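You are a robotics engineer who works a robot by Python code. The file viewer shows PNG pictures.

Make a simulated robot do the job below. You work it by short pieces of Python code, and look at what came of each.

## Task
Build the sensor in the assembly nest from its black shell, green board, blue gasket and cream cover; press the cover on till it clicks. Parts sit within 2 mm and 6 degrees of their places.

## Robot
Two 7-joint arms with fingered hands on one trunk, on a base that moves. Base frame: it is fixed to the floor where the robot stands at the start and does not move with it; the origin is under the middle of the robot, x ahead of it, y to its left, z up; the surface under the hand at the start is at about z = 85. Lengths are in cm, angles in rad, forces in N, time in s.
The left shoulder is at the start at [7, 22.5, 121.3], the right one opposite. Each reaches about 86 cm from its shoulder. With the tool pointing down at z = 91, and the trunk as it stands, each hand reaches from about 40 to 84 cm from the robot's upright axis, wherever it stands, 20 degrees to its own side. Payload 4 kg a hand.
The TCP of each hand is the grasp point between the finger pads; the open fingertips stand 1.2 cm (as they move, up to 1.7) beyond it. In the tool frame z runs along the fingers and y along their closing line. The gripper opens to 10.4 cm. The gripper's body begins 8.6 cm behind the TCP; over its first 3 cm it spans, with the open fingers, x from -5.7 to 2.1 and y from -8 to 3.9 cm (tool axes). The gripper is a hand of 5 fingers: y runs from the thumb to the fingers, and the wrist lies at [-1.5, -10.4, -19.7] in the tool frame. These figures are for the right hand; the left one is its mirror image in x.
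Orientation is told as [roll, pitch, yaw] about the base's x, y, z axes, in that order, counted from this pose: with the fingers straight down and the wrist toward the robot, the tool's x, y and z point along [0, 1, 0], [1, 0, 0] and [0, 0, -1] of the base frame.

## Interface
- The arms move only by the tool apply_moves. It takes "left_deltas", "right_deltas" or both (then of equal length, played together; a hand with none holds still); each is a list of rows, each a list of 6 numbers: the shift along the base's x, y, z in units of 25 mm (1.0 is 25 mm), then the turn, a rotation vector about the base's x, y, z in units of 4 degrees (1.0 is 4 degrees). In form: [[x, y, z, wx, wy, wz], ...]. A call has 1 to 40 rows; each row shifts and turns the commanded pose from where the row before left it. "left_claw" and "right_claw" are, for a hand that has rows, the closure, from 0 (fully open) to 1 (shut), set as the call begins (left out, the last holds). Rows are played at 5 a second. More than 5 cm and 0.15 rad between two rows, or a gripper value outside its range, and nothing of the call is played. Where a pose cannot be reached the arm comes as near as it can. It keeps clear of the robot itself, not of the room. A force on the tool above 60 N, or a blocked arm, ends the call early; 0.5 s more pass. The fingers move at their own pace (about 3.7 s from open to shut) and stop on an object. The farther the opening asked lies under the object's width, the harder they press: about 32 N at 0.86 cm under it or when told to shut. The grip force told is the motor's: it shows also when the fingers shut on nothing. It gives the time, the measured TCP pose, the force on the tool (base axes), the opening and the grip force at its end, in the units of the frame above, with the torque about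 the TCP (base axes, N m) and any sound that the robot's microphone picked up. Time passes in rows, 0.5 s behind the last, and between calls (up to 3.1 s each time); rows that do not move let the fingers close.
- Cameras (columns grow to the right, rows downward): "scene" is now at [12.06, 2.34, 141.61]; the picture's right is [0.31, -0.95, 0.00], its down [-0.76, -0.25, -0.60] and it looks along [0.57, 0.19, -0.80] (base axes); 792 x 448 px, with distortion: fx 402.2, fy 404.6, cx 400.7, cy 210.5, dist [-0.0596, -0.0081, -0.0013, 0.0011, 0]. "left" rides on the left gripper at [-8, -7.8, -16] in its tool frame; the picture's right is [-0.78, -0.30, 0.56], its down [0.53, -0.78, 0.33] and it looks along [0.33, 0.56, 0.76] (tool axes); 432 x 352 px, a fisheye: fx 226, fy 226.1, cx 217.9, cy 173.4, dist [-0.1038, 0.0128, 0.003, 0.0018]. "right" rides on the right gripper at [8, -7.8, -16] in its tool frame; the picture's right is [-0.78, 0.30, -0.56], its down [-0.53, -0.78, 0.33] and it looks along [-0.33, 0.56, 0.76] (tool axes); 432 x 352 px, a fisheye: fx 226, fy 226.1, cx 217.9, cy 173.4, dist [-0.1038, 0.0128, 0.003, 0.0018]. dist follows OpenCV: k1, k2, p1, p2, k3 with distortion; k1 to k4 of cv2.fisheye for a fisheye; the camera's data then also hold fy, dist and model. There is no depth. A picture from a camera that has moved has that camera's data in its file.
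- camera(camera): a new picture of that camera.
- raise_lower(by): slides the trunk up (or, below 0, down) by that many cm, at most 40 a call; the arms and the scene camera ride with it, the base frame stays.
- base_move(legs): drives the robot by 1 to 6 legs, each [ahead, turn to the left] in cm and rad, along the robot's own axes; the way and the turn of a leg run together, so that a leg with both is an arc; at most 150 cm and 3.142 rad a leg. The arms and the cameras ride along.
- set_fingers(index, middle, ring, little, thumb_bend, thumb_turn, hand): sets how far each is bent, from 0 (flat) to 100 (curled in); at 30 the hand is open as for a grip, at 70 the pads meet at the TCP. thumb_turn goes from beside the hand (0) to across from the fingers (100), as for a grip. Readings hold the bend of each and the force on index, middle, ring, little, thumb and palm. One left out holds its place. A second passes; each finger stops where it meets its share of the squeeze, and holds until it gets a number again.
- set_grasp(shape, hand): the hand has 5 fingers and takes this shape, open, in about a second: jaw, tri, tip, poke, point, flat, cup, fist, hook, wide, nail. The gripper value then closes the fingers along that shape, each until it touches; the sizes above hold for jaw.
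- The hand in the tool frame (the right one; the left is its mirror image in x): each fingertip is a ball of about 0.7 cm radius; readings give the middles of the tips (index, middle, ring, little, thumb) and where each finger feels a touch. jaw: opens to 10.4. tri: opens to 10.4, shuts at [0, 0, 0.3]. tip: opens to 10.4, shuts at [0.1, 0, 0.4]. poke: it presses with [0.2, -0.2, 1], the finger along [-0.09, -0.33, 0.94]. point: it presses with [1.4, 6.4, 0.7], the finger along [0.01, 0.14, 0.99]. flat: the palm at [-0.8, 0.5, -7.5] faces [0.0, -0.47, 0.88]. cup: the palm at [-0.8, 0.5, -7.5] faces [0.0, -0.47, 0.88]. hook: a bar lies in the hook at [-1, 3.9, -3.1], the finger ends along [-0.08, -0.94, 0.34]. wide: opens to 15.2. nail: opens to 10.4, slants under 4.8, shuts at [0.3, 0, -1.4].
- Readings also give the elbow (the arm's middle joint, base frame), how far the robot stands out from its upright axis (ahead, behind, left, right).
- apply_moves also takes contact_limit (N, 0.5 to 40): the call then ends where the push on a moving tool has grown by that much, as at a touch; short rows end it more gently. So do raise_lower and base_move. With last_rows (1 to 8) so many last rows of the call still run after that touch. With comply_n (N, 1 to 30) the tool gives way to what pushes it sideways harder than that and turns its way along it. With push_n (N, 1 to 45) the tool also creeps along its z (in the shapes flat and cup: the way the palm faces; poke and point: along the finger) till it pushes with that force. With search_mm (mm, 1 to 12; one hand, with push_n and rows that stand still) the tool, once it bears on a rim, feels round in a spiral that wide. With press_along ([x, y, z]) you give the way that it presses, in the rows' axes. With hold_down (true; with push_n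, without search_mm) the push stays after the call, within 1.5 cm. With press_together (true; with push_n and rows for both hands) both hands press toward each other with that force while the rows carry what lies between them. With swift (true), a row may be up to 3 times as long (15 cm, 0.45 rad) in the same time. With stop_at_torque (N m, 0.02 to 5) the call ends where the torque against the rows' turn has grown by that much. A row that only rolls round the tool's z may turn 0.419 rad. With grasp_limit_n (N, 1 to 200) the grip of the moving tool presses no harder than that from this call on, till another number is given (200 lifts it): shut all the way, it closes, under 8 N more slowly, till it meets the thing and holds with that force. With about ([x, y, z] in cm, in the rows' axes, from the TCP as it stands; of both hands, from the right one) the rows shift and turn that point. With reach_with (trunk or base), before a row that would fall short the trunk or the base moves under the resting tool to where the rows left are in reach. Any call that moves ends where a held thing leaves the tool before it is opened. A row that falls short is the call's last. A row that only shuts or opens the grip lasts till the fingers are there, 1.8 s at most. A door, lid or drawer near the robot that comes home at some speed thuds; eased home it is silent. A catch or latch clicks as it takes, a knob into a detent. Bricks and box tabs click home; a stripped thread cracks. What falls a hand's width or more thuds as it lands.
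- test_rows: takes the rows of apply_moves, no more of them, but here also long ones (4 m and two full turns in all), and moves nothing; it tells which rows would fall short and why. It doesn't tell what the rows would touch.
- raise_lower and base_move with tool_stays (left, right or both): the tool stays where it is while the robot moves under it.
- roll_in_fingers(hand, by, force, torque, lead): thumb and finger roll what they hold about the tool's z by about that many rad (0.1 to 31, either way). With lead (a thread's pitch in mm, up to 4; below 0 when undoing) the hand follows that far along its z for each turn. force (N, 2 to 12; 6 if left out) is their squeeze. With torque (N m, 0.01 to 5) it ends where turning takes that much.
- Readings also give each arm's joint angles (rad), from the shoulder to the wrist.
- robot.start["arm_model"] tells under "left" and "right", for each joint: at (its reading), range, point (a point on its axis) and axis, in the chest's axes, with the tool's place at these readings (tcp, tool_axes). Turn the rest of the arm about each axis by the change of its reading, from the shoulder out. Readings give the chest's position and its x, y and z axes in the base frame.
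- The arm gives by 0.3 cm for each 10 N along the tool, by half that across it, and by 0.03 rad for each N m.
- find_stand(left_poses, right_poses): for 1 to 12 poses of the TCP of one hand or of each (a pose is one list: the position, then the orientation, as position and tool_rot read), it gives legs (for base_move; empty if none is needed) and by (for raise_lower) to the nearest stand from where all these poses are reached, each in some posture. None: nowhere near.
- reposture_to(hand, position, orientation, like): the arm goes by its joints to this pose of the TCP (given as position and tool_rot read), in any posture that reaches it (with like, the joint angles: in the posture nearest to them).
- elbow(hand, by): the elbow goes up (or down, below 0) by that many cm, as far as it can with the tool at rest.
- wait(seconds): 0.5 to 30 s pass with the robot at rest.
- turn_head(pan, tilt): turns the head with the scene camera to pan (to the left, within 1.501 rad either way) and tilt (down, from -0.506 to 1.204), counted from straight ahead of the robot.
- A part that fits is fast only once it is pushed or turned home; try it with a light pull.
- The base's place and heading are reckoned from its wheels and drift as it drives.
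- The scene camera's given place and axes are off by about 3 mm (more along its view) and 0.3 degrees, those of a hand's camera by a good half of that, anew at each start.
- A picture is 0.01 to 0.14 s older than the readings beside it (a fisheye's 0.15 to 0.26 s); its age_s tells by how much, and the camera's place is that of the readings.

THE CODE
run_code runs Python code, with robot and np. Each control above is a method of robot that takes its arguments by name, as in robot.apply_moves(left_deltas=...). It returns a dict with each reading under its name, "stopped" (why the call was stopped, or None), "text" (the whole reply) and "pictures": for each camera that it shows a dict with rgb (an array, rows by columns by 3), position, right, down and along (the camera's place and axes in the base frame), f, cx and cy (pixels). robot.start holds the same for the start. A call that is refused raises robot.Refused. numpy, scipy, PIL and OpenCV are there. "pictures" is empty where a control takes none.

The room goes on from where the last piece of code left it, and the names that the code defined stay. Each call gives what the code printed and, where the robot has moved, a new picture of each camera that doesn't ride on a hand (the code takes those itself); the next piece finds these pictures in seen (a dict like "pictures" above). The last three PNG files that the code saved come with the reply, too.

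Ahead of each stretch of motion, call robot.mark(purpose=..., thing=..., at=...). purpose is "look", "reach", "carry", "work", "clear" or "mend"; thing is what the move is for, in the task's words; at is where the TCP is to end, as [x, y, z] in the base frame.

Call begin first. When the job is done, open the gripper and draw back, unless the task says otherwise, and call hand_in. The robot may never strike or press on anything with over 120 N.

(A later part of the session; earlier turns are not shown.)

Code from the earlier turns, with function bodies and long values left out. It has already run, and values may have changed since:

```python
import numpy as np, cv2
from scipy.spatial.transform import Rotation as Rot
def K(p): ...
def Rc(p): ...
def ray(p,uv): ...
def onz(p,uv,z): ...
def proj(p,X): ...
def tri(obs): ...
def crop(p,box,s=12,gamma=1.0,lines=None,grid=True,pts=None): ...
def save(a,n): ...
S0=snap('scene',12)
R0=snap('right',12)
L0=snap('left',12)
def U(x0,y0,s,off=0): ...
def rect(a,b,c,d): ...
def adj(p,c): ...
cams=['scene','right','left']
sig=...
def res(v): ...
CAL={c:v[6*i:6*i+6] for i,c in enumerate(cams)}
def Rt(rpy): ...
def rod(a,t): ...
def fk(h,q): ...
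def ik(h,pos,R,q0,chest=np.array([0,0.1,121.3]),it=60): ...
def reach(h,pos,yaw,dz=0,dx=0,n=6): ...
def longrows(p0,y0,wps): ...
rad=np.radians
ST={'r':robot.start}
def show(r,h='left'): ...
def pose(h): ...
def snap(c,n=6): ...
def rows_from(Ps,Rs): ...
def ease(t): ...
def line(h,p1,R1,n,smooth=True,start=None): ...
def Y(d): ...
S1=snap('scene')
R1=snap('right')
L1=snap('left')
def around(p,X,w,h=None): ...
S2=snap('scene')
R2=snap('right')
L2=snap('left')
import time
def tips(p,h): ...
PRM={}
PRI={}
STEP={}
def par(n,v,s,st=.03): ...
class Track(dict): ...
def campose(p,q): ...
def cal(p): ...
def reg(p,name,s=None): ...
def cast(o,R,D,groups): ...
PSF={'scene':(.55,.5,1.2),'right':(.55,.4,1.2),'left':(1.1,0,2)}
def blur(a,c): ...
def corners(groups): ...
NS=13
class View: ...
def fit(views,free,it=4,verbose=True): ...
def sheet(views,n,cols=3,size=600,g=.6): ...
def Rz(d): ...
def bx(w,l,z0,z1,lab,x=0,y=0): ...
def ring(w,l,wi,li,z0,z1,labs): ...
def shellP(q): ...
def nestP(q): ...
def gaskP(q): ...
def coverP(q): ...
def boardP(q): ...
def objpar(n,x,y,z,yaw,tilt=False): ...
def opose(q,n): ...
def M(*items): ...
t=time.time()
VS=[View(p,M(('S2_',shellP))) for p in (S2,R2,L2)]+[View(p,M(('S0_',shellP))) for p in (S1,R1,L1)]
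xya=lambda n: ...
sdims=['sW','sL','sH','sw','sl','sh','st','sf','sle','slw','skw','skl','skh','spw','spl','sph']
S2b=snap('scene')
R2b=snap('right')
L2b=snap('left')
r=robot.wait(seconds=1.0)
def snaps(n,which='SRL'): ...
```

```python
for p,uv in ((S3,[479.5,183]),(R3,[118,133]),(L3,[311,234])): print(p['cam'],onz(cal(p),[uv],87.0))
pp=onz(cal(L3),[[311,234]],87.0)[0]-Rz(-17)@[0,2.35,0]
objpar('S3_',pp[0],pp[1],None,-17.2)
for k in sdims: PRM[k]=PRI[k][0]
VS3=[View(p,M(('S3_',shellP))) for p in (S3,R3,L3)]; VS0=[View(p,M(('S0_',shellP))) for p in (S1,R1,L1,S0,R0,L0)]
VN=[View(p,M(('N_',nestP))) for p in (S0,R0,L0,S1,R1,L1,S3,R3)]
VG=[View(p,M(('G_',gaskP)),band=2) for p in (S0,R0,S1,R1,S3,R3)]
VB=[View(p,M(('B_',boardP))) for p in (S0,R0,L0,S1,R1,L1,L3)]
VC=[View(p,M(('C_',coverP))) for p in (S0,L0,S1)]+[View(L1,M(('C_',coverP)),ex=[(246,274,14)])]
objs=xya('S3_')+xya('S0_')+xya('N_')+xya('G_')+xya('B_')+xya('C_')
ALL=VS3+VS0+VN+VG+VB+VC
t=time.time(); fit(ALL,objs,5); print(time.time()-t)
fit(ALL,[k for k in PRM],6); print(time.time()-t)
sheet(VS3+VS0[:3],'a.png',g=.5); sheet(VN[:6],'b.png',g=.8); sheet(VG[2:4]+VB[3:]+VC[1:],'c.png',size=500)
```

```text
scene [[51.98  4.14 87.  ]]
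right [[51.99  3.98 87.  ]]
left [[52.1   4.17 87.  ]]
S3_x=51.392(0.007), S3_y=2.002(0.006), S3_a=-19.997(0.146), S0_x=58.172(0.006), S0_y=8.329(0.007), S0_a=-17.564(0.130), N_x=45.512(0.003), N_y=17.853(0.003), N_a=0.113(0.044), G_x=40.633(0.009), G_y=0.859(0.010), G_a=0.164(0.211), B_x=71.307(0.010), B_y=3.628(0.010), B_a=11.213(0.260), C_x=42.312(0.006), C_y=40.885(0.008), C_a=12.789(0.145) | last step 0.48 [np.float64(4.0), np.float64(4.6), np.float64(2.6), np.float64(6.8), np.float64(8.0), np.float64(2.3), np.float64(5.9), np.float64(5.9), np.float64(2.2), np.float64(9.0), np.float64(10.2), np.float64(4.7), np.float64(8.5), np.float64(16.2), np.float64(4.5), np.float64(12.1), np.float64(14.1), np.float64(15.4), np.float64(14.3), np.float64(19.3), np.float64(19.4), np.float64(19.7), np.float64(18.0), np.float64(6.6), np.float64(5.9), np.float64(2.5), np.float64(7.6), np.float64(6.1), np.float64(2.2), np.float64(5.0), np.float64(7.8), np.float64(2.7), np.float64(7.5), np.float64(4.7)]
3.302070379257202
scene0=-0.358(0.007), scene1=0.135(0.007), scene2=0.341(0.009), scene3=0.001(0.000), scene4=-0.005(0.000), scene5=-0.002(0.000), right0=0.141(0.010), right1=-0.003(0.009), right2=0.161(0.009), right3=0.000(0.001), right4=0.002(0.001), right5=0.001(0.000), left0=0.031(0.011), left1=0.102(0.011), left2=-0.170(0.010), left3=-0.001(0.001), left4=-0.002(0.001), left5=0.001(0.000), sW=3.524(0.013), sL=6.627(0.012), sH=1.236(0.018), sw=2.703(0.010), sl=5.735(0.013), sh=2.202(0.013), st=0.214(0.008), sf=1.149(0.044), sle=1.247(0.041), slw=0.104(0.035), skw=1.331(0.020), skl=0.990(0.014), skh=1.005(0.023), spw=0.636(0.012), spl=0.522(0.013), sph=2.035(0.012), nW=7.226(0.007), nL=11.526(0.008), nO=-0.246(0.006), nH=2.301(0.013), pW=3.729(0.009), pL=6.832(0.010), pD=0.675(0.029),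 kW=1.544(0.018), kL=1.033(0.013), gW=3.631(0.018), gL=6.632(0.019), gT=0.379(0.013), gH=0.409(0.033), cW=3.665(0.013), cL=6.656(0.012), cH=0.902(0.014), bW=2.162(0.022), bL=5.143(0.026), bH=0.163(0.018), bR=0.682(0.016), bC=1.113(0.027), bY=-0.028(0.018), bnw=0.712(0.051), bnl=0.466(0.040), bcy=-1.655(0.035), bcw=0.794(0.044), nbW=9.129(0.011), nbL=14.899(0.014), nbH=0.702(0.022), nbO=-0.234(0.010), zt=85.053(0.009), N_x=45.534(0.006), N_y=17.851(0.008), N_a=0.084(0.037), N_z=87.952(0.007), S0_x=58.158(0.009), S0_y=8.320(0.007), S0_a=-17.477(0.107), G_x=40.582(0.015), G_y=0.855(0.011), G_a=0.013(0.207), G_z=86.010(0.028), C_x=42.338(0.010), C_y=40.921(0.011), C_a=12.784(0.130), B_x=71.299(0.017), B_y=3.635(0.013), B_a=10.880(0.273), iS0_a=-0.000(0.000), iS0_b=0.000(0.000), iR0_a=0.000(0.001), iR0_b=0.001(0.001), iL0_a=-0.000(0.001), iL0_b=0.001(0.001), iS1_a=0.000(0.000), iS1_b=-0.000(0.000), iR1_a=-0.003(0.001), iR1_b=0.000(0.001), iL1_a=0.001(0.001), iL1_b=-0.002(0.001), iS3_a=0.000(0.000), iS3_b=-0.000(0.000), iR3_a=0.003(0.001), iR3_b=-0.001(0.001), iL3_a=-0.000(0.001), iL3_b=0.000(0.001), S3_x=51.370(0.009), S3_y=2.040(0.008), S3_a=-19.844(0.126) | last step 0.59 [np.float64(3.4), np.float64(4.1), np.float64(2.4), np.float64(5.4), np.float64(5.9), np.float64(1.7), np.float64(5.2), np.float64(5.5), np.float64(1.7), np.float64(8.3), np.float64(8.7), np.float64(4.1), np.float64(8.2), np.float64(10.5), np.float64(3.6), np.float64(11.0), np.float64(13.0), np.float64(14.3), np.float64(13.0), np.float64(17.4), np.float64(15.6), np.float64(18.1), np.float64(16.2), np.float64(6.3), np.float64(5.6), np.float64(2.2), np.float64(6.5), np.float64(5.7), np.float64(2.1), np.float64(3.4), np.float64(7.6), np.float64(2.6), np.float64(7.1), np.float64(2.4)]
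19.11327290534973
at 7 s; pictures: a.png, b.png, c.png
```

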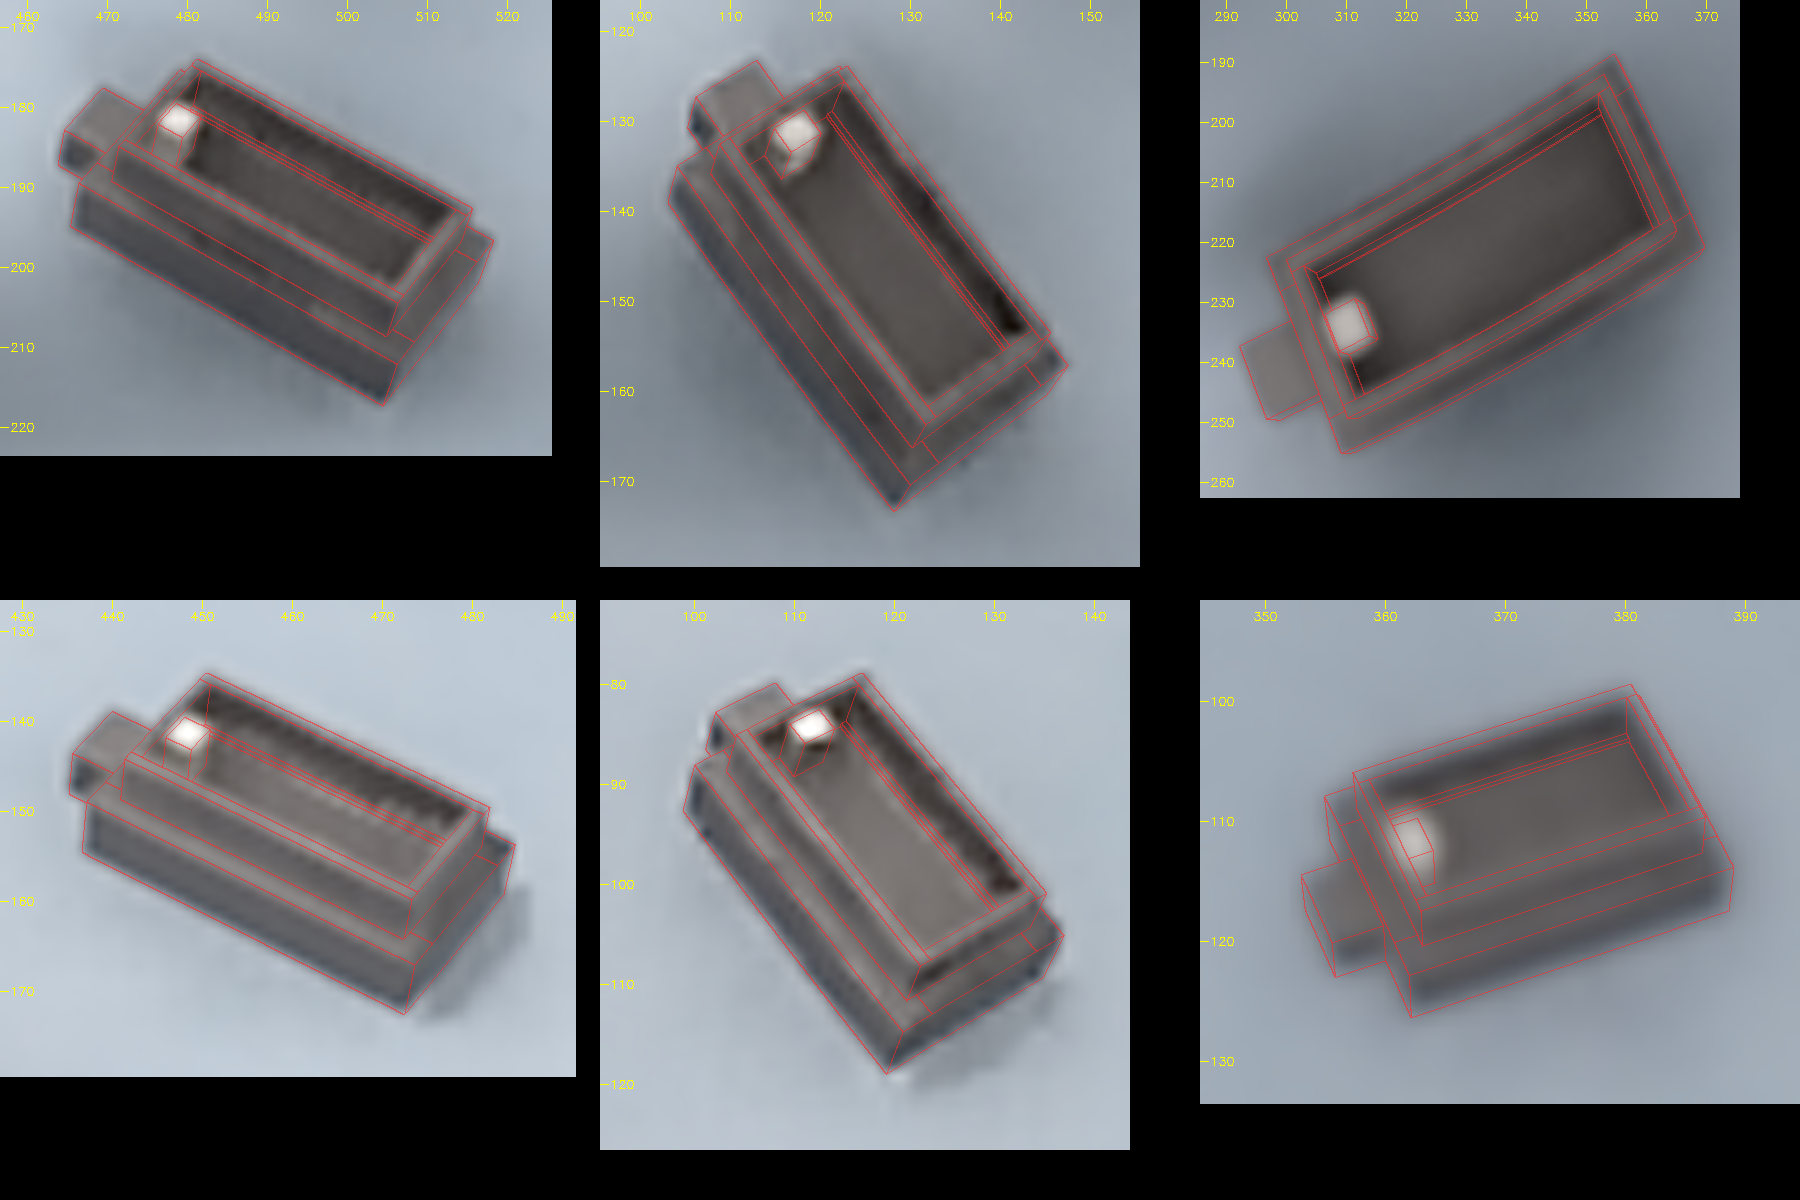

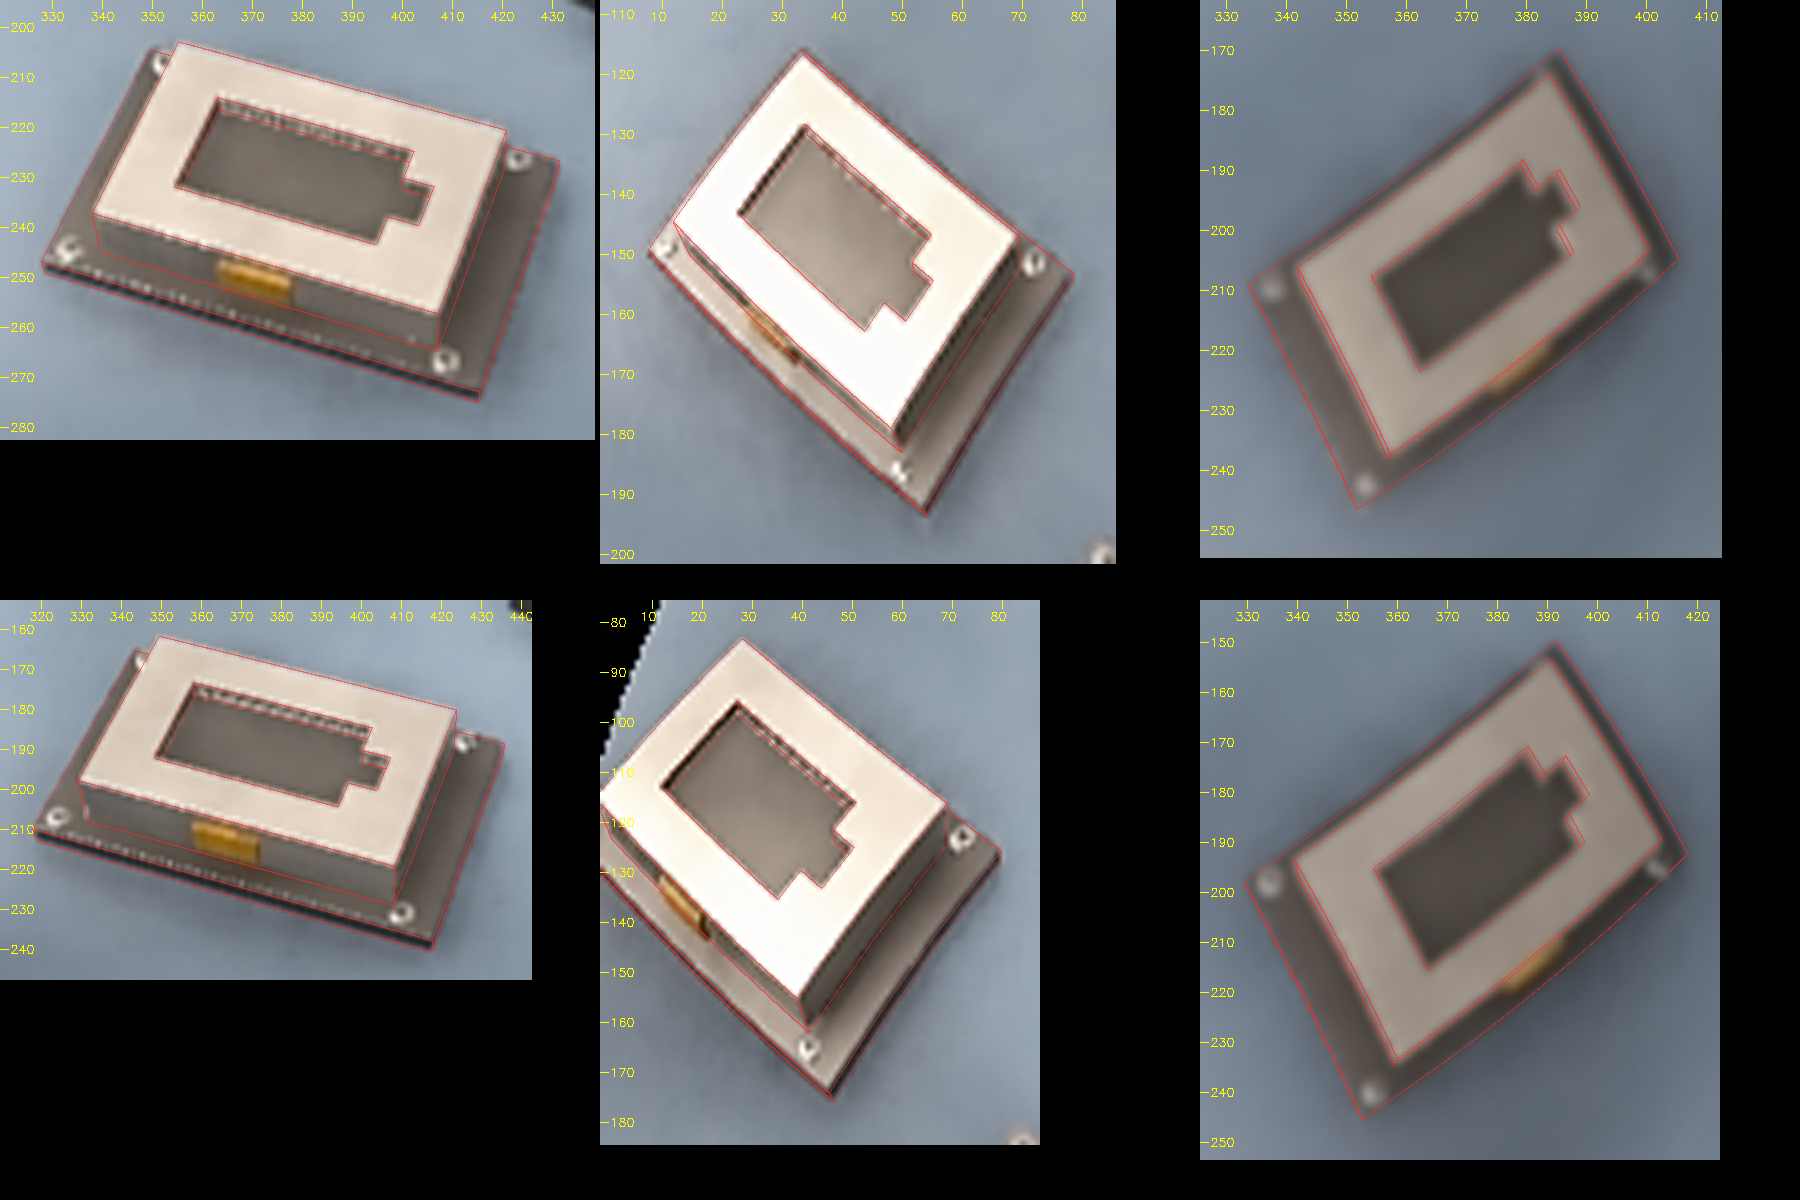

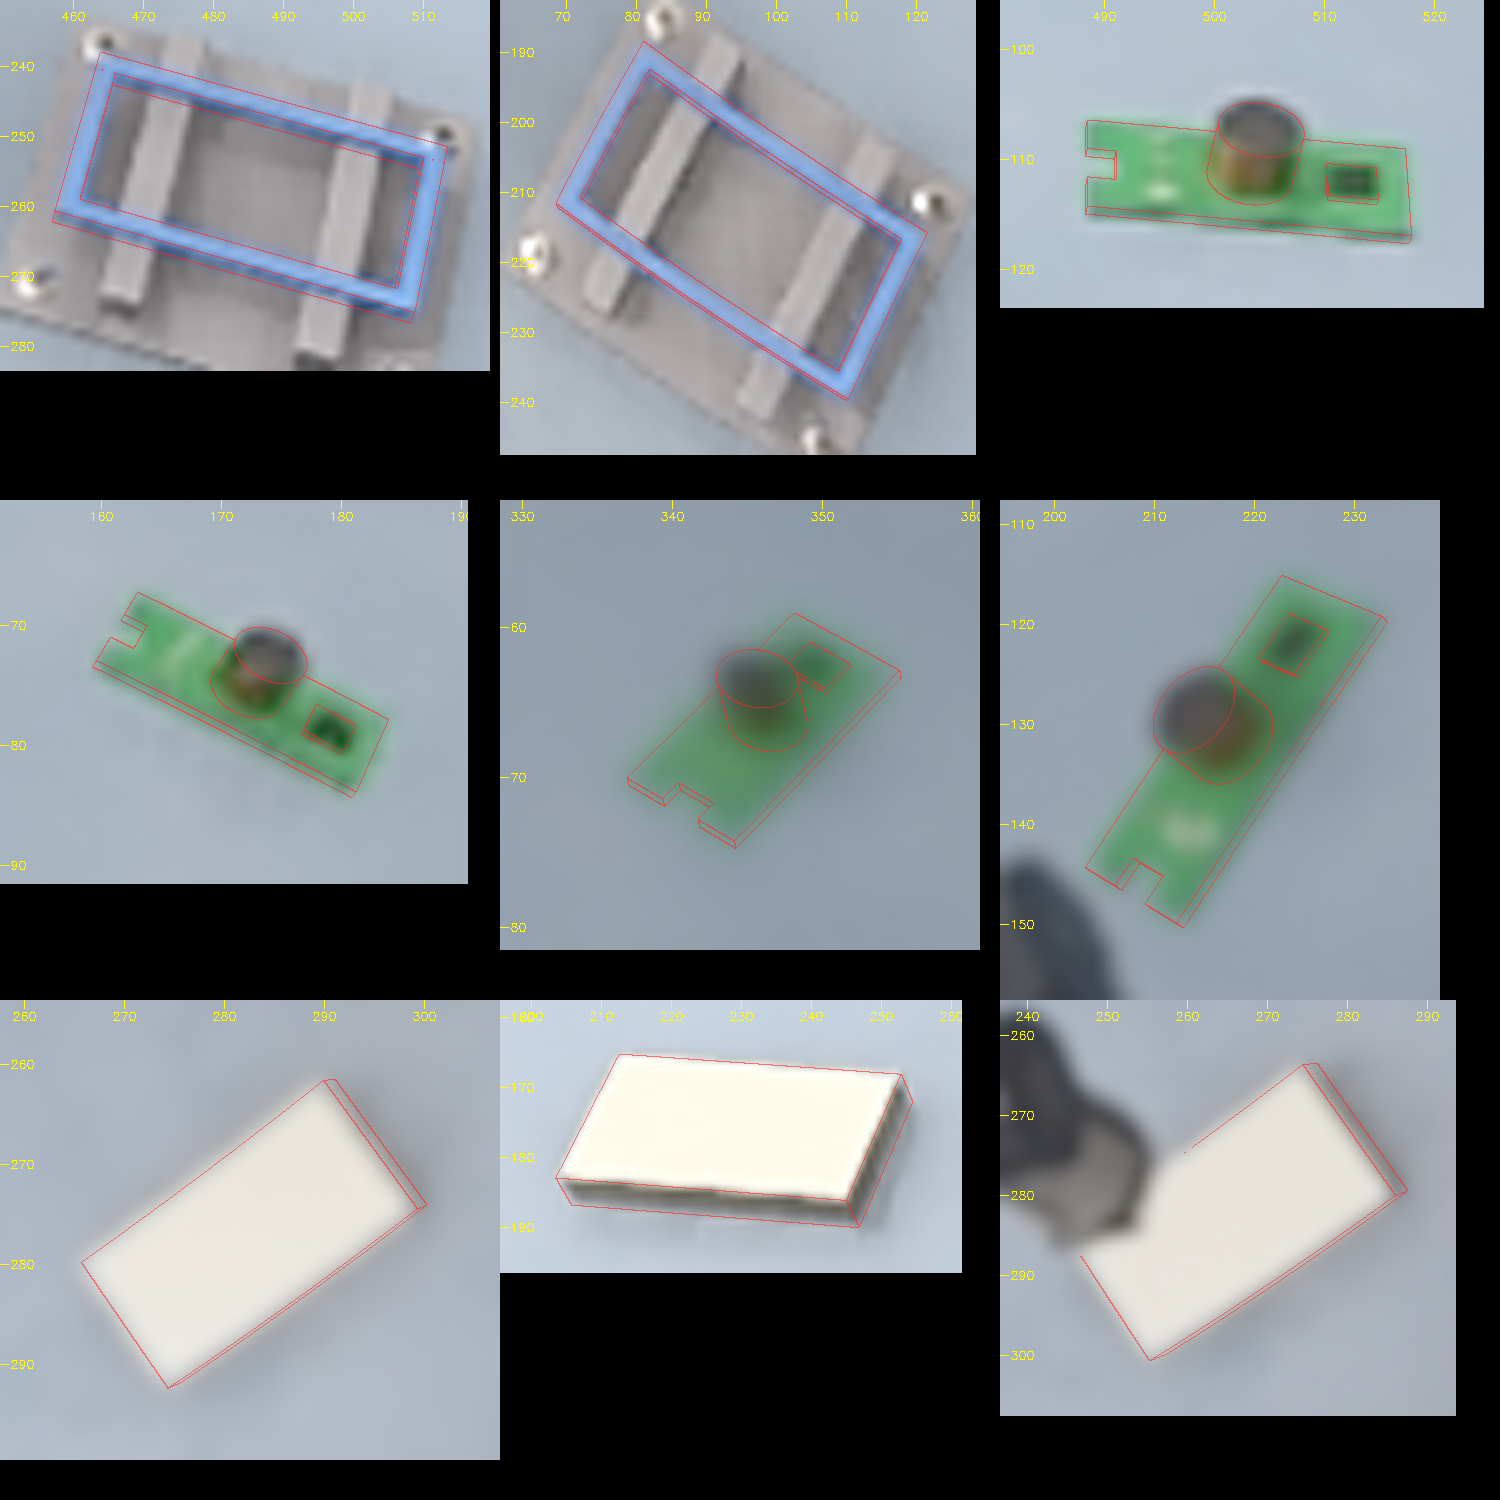

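```python
def fit(views,free,it=4,pr=None):
    free=[k for k in free if any(k in v.names for v in views)]; ix={k:i for i,k in enumerate(free)}
    for _ in range(it):
        H=np.diag([1/PRI[k][1]**2 for k in free]); g=np.array([(PRI[k][0]-PRM[k])/PRI[k][1]**2 for k in free])
        for v in views:
            n,h,gg=v.lin(ix); i=[ix[k] for k in n]; H[np.ix_(i,i)]+=h; g[i]+=gg
        d=np.linalg.solve(H,g)
        for k in free: PRM[k]+=d[ix[k]]
    sd=np.sqrt(np.diag(np.linalg.inv(H)))
    print(', '.join(f'{k}={PRM[k]:.3f}({sd[ix[k]]:.3f})' for k in free if (k[0]!='i' if pr is None else k in pr)),'| last step',np.round(np.abs(d/[STEP[k] for k in free]).max(),2))
def bez(h,ctrl,yaw0,yaw1,n,yspan=(0,1),R1=None):
    # smooth Bezier path from the present pose; yaw eased over yspan
    p0,Rr=pose(h); C=np.array([p0]+list(ctrl),float); Ps=[];Rs=[]
    e0=Rot.from_matrix(Y(yaw0).T@Rr).as_rotvec(); e1=np.zeros(3) if R1 is None else Rot.from_matrix(Y(yaw1).T@R1).as_rotvec()
    for u in np.linspace(0,1,n+1):
        t=ease(u); c=C.copy()
        while len(c)>1: c=c[:-1]*(1-t)+c[1:]*t
        k=ease(np.clip((u-yspan[0])/(yspan[1]-yspan[0]),0,1))
        Ps.append(c[0]); Rs.append(Y(yaw0+(yaw1-yaw0)*k)@Rot.from_rotvec(e0*(1-k)+e1*k).as_matrix())
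    return rows_from(Ps,Rs)
g=np.array([51.37,2.04,87.3])
robot.mark(purpose='reach',thing='black shell',at=list(g))
lr=bez('left',[[g[0],g[1],91.5],[g[0],g[1],91],g],-17,-19.85,12,(0,.7))
rr=bez('right',[[43.3,-14.5,99]],0,15,6)+[[0]*6]*6
print(robot.test_rows(left_deltas=lr,right_deltas=rr)['text'])
r=robot.apply_moves(left_deltas=lr,right_deltas=rr,contact_limit=6); show(r); show(r,'right')
snaps(4)
save(np.hstack([crop(p,(0,0,432,352),2,.7,grid=False) for p in (L4,R4)]),'a.png')
V=[View(p,M(('S3_',shellP))) for p in (S4,R4,L4)]; sheet(V,'b.png',g=.5)
```

```text
every row is in reach
left fingertips at the last pose, as now bent (base frame): [[54.0, -0.1, 86.9], [54.6, 1.6, 86.9], [51.6, 4.4, 92.7], [51.8, 5.5, 93.4], [48.4, 3.0, 86.9]]
right fingertips at the last pose, as now bent (base frame): [[48.7, -12.6, 98.7], [49.2, -14.2, 98.6], [49.7, -15.9, 99.0], [49.9, -17.4, 100.9], [37.6, -16.2, 98.8]]
t 11.1 stop: stopped in row 6 (right hand): the arm was blocked (forearm on something outside); the commanded pose is now the measured one
   position [52.99, 4.12, 90.82]
   tool_rot [-0.009, -0.008, -0.325]
   ft_force [-0.9, -0.3, -0.8]
   torque [-0.03, 0.0, 0.03]
   gripper_width 4.76
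   gripper_force 0.1
   finger forces [0.0, 0.0, 0.1, 0.1, 0.0, 0.0]
   fingertips [[-0.89, 3.08, 0.44], [0.91, 3.11, 0.36], [2.54, -0.67, -5.53], [3.63, -0.86, -6.23], [-0.03, -3.21, 0.33]]
   joint angles [1.009, 0.389, -0.932, 1.946, 0.66, -1.663, 0.784]
  + left joints allow a turn about the tool's z of [3.491, -2.269]
  + right joints allow a turn about the tool's z of [2.443, -4.014]
  + the right forearm leant on something, up to 64 N 
  + hardest press of base, trunk or arm so far 64 N
  + stops so far 1
  + stopped in row 6 (right hand) the arm was blocked (forearm on something outside); the commanded pose is now the measured one
   chest [-0.05, 0.71, 111.47]
t 11.1 stop: stopped in row 6 (right hand): the arm was blocked (forearm on something outside); the commanded pose is now the measured one
   position [43.04, -12.29, 99.12]
   tool_rot [0.0, -0.002, 0.275]
   ft_force [-1.0, 0.5, -0.6]
   torque [0.02, -0.01, -0.01]
   gripper_width 10.37
   gripper_force 0.0
   finger forces [0.1, 0.0, 0.1, 0.0, 0.0, 0.0]
   fingertips [[0.58, 5.75, 0.31], [-1.1, 5.9, 0.34], [-2.78, 5.88, -0.02], [-4.26, 5.62, -1.9], [-0.04, -5.88, 0.22]]
   joint angles [1.332, 0.848, -1.009, 2.375, 1.127, -1.681, 1.098]
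  + left joints allow a turn about the tool's z of [3.491, -2.269]
  + right joints allow a turn about the tool's z of [2.443, -4.014]
  + the right forearm leant on something, up to 64 N 
  + hardest press of base, trunk or arm so far 64 N
  + stops so far 1
  + stopped in row 6 (right hand) the arm was blocked (forearm on something outside); the commanded pose is now the measured one
   chest [-0.05, 0.71, 111.47]
at 11 s; hardest press of base, trunk or arm so far: 64 N; pictures: scene, a.png, b.png
```

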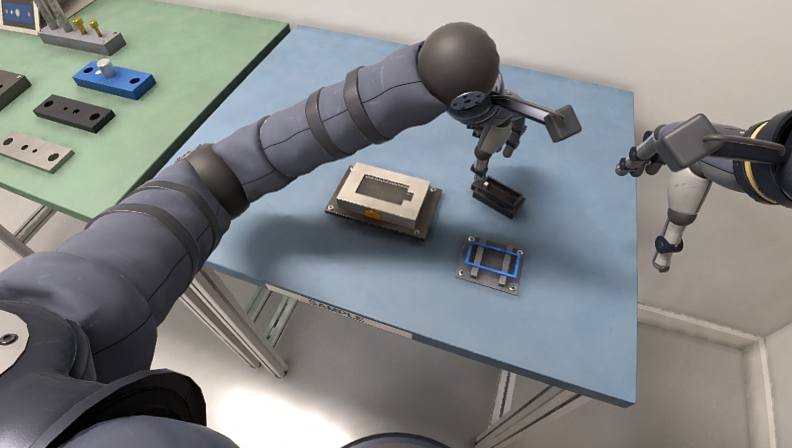

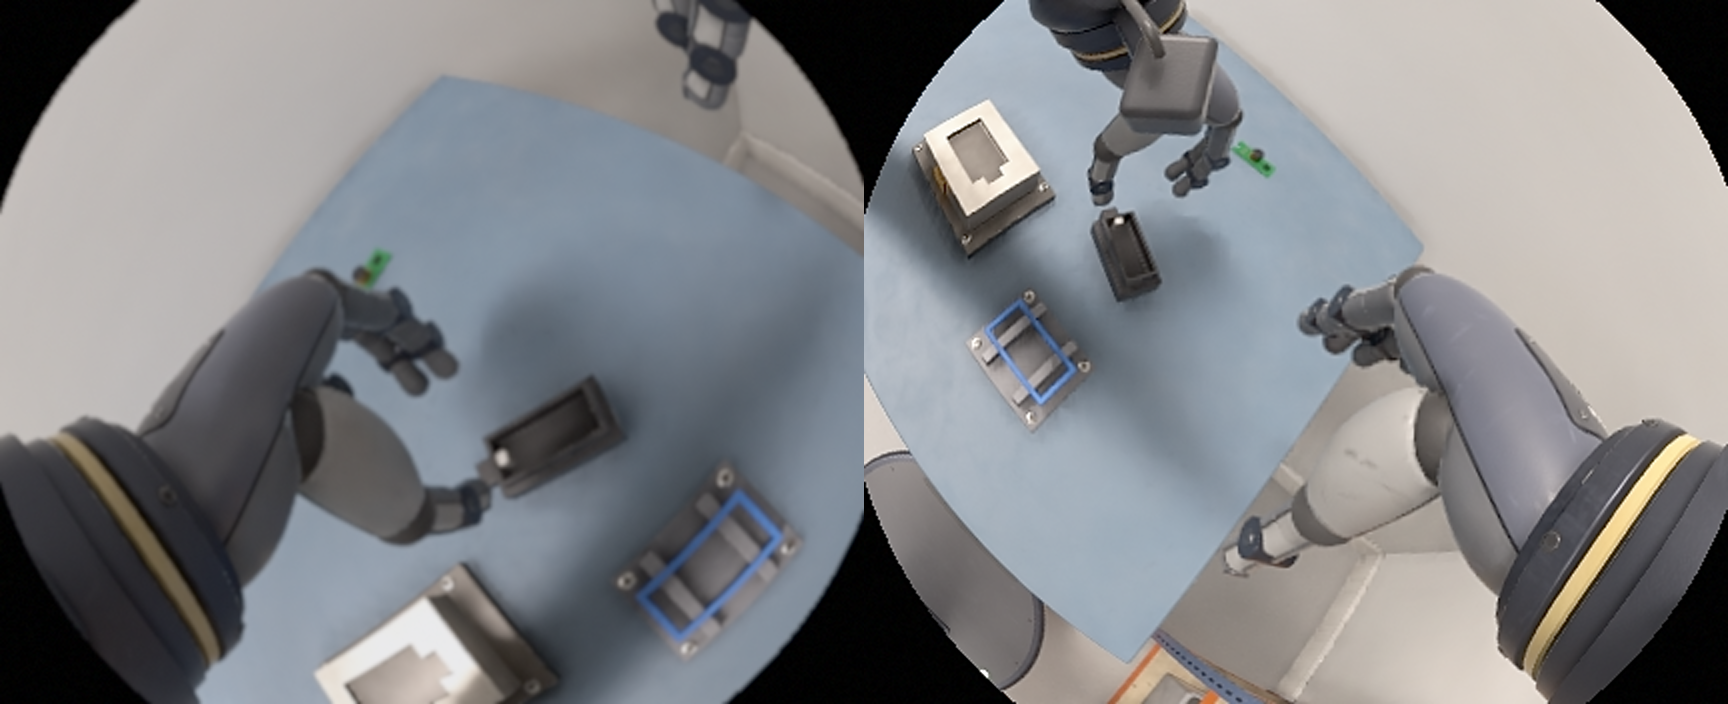

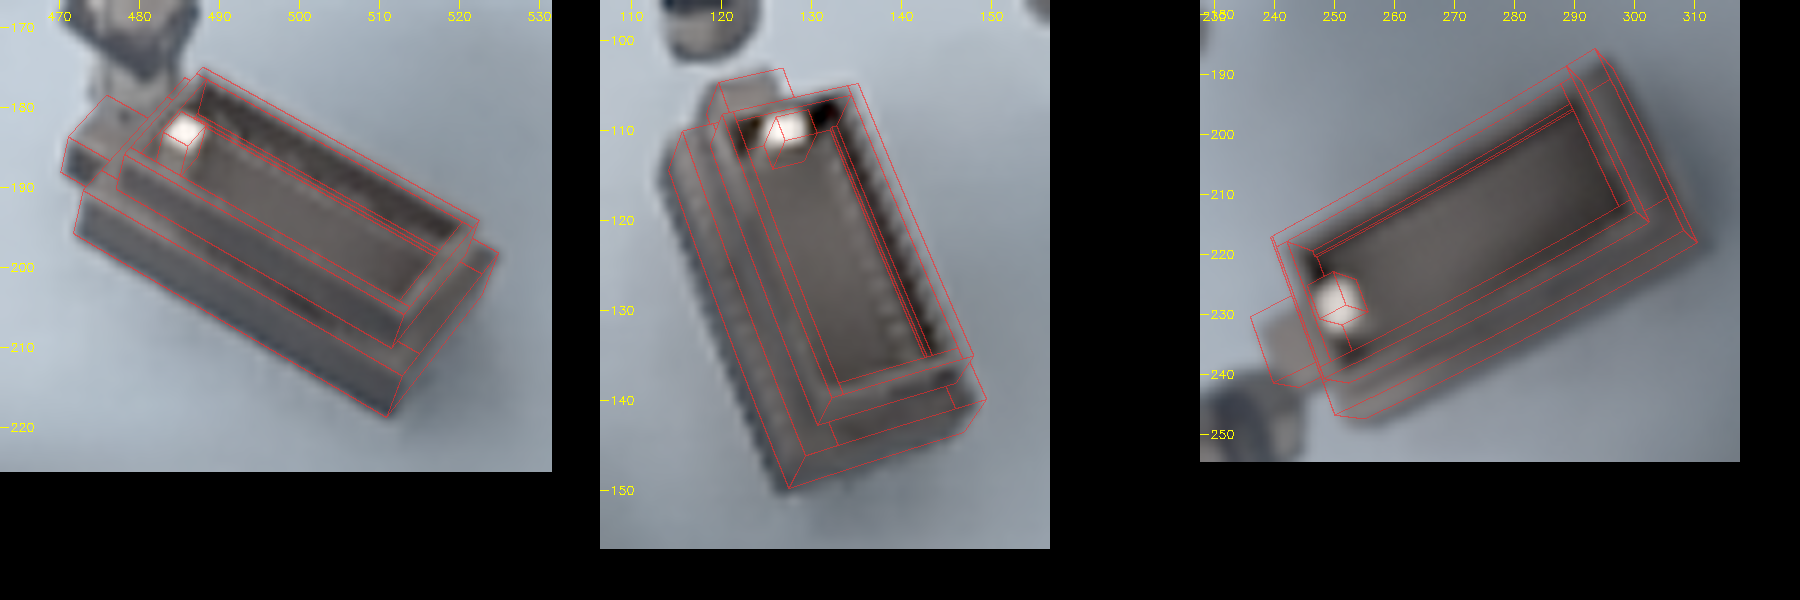

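```python
print(r['text'][-900:]); print(r['right_elbow'],r['stands out'],r['robot x, y, heading'])
save(np.vstack([crop(p,(130,270,350,352),6,.8) for p in (R0,R1,R4)]),'a.png')
print(fk('right',r['right_joint angles'])[2]+r['chest position'])
```

```text
, 0.1, 0.0, 0.0, 0.0]
right_fingertips: [[0.58, 5.75, 0.31], [-1.1, 5.9, 0.34], [-2.78, 5.88, -0.02], [-4.26, 5.62, -1.9], [-0.04, -5.88, 0.22]]
right_joint angles: [1.332, 0.848, -1.009, 2.375, 1.127, -1.681, 1.098]
right_elbow: [30.2, -45.89, 106.84]
left joints allow a turn about the tool's z of: [3.491, -2.269]
right joints allow a turn about the tool's z of: [2.443, -4.014]
the right forearm leant on something, up to 64 N
trunk travel left (down, up): [-60.9, 33.1]
robot x, y, heading: [0.04, 0.06, 0.008]
stands out: [59.8, 27.0, 41.5, 53.0]
chest position: [-0.05, 0.71, 111.47]
chest axes: [[1.0, 0.0085, 0.0003], [-0.0085, 0.9999, -0.0072], [-0.0004, 0.0072, 1.0]]
head pan, tilt: [0.319, 0.927]
hardest press of base, trunk or arm so far: 64 N
stops so far: 1
stopped in row 6 (right hand): the arm was blocked (forearm on something outside); the commanded pose is now the measured one
[30.2, -45.89, 106.84] [59.8, 27.0, 41.5, 53.0] [0.04, 0.06, 0.008]
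[[  6.93 -14.8  111.48]
 [  6.93 -21.8  111.48]
 [ 13.3  -29.23 109.93]
 [ 29.63 -45.43 107.05]
 [ 32.1  -36.45 111.01]
 [ 33.21 -16.88 118.76]
 [ 36.41 -15.98 114.37]]
at 11 s; hardest press of base, trunk or arm so far: 64 N; pictures: a.png
```

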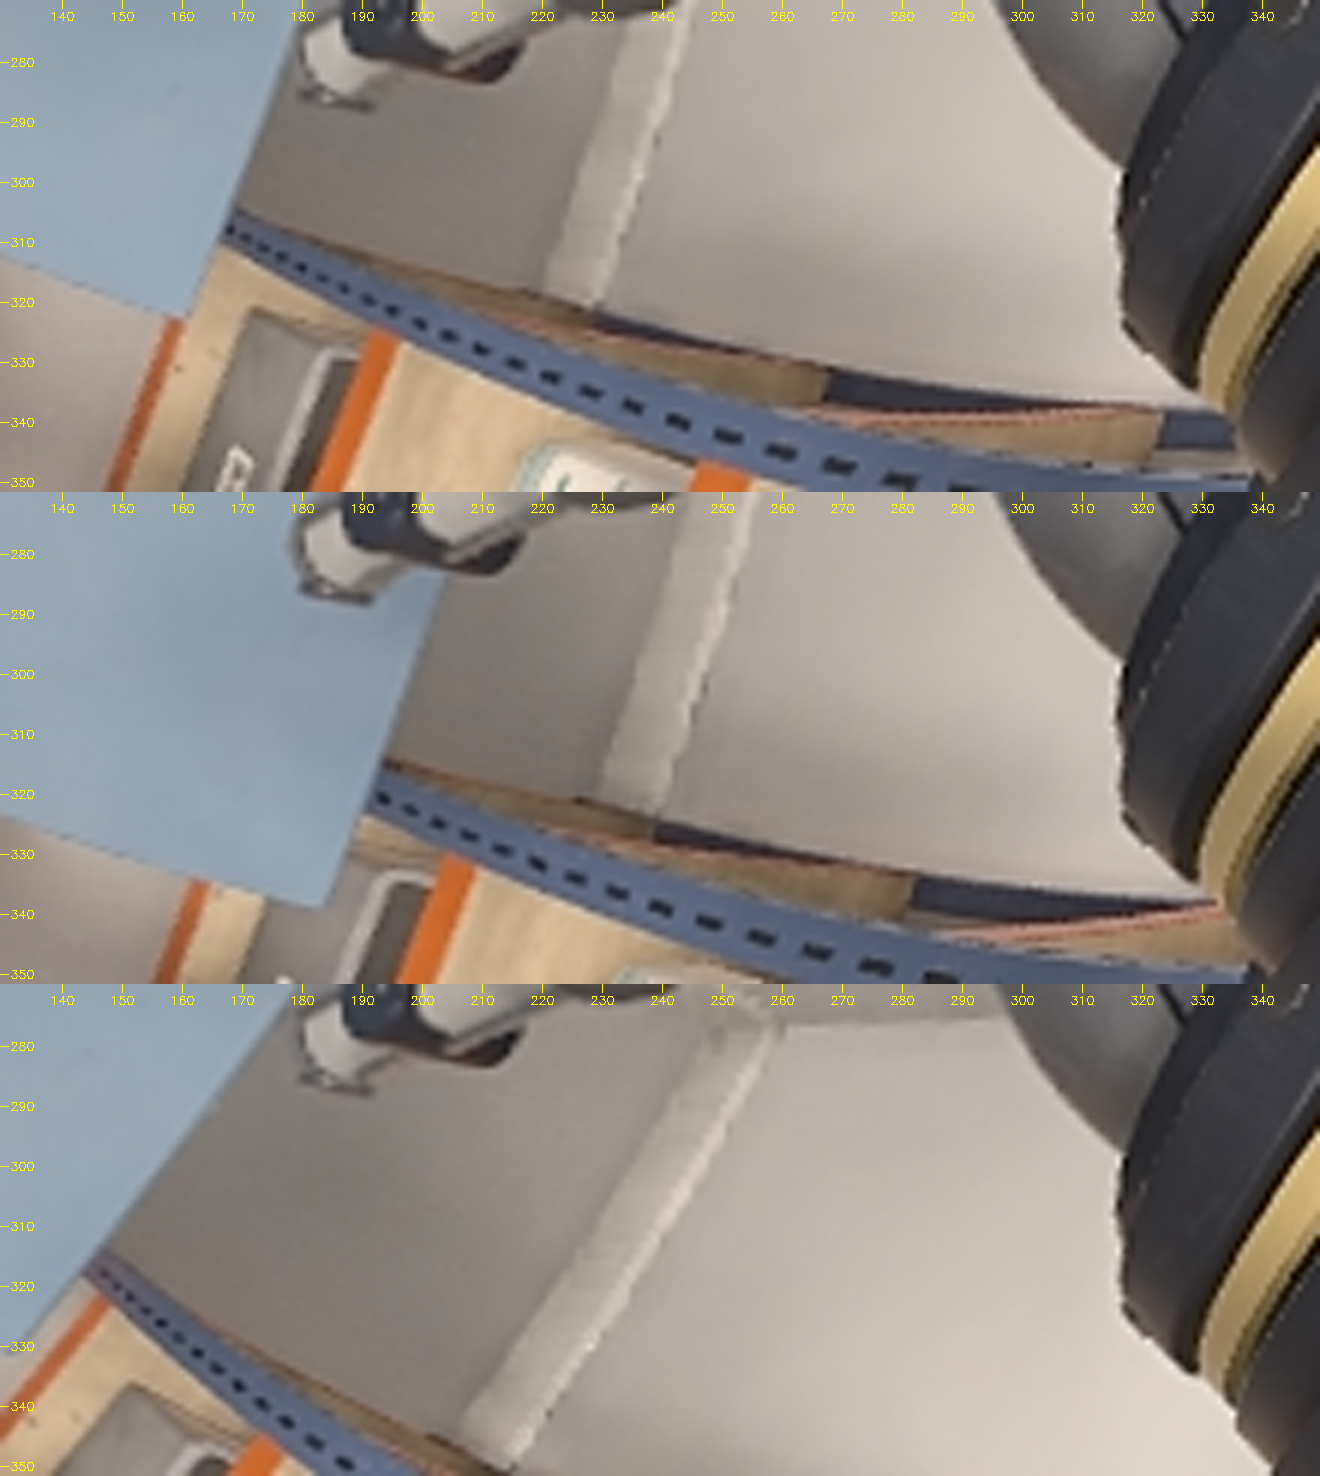

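```python
def predict(h,rows):
    # my own estimate of the elbow's path
    r=ST['r']; q=np.array(r[h+'_joint angles']); p,R=pose(h); ch=np.array(r['chest position']); E=[]
    for w in rows:
        p=p+np.array(w[:3])*2.5; R=Rot.from_rotvec(rad(np.array(w[3:])*4)).as_matrix()@R; q,e=ik(h,p,R,q,ch); E.append(np.r_[fk(h,q)[2][3]+ch,q[5],e])
    return np.array(E)
robot.mark(purpose='mend',thing='right arm off the rack',at=[45,-11.2,100])
rr=bez('right',[[43.3,-11.2,99.3],[45,-11.2,100]],15,0,6); print(predict('right',rr))
r=robot.apply_moves(right_deltas=rr); show(r,'right'); print(r['right_elbow'],r['stands out'],r['robot x, y, heading'],r['left_position'],r['left_tool_rot'])
snaps(5)
V=[View(p,M(('S3_',shellP))) for p in (S5,R5,L5)]+[View(p,M(('N_',nestP))) for p in (S5,R5)]+[View(L5,M(('G_',gaskP)))]; sheet(V,'b.png',g=.6)
save(np.hstack([crop(p,(0,0,432,352),2,.7,grid=False) for p in (L5,R5)]),'a.png')
```

```text
[[ 30.25 -44.83 107.14  -1.7    0.  ]
 [ 31.   -44.07 107.27  -1.74   0.  ]
 [ 31.87 -43.13 107.48  -1.79   0.  ]
 [ 32.62 -42.27 107.72  -1.84   0.  ]
 [ 33.11 -41.68 107.93  -1.87   0.  ]
 [ 33.3  -41.44 108.02  -1.88   0.  ]]
t 13.4 stop: None
   position [44.91, -11.69, 99.92]
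   tool_rot [0.005, -0.001, 0.003]
   ft_force [0.4, -0.4, 0.5]
   torque [-0.02, 0.0, -0.01]
   gripper_width 10.37
   gripper_force 0.1
   finger forces [0.1, 0.0, 0.1, 0.0, 0.1, 0.0]
   fingertips [[0.58, 5.75, 0.31], [-1.1, 5.9, 0.34], [-2.78, 5.88, -0.02], [-4.26, 5.62, -1.9], [-0.04, -5.88, 0.22]]
   joint angles [1.48, 0.73, -1.154, 2.297, 1.093, -1.824, 1.398]
  + right joints allow a turn about the tool's z of [2.269, -4.189]
  + the right forearm leant on something, up to 35 N 
  + hardest press of base, trunk or arm so far 64 N
  + stops so far 1
   chest [0.11, -0.02, 111.19]
[33.08, -42.92, 109.75] [59.8, 27.0, 40.8, 50.6] [0.1, 0.06, 0.008] [53.14, 3.49, 90.93] [0.0, -0.004, -0.322]
at 13 s; hardest press of base, trunk or arm so far: 64 N; pictures: scene, b.png, a.png
```

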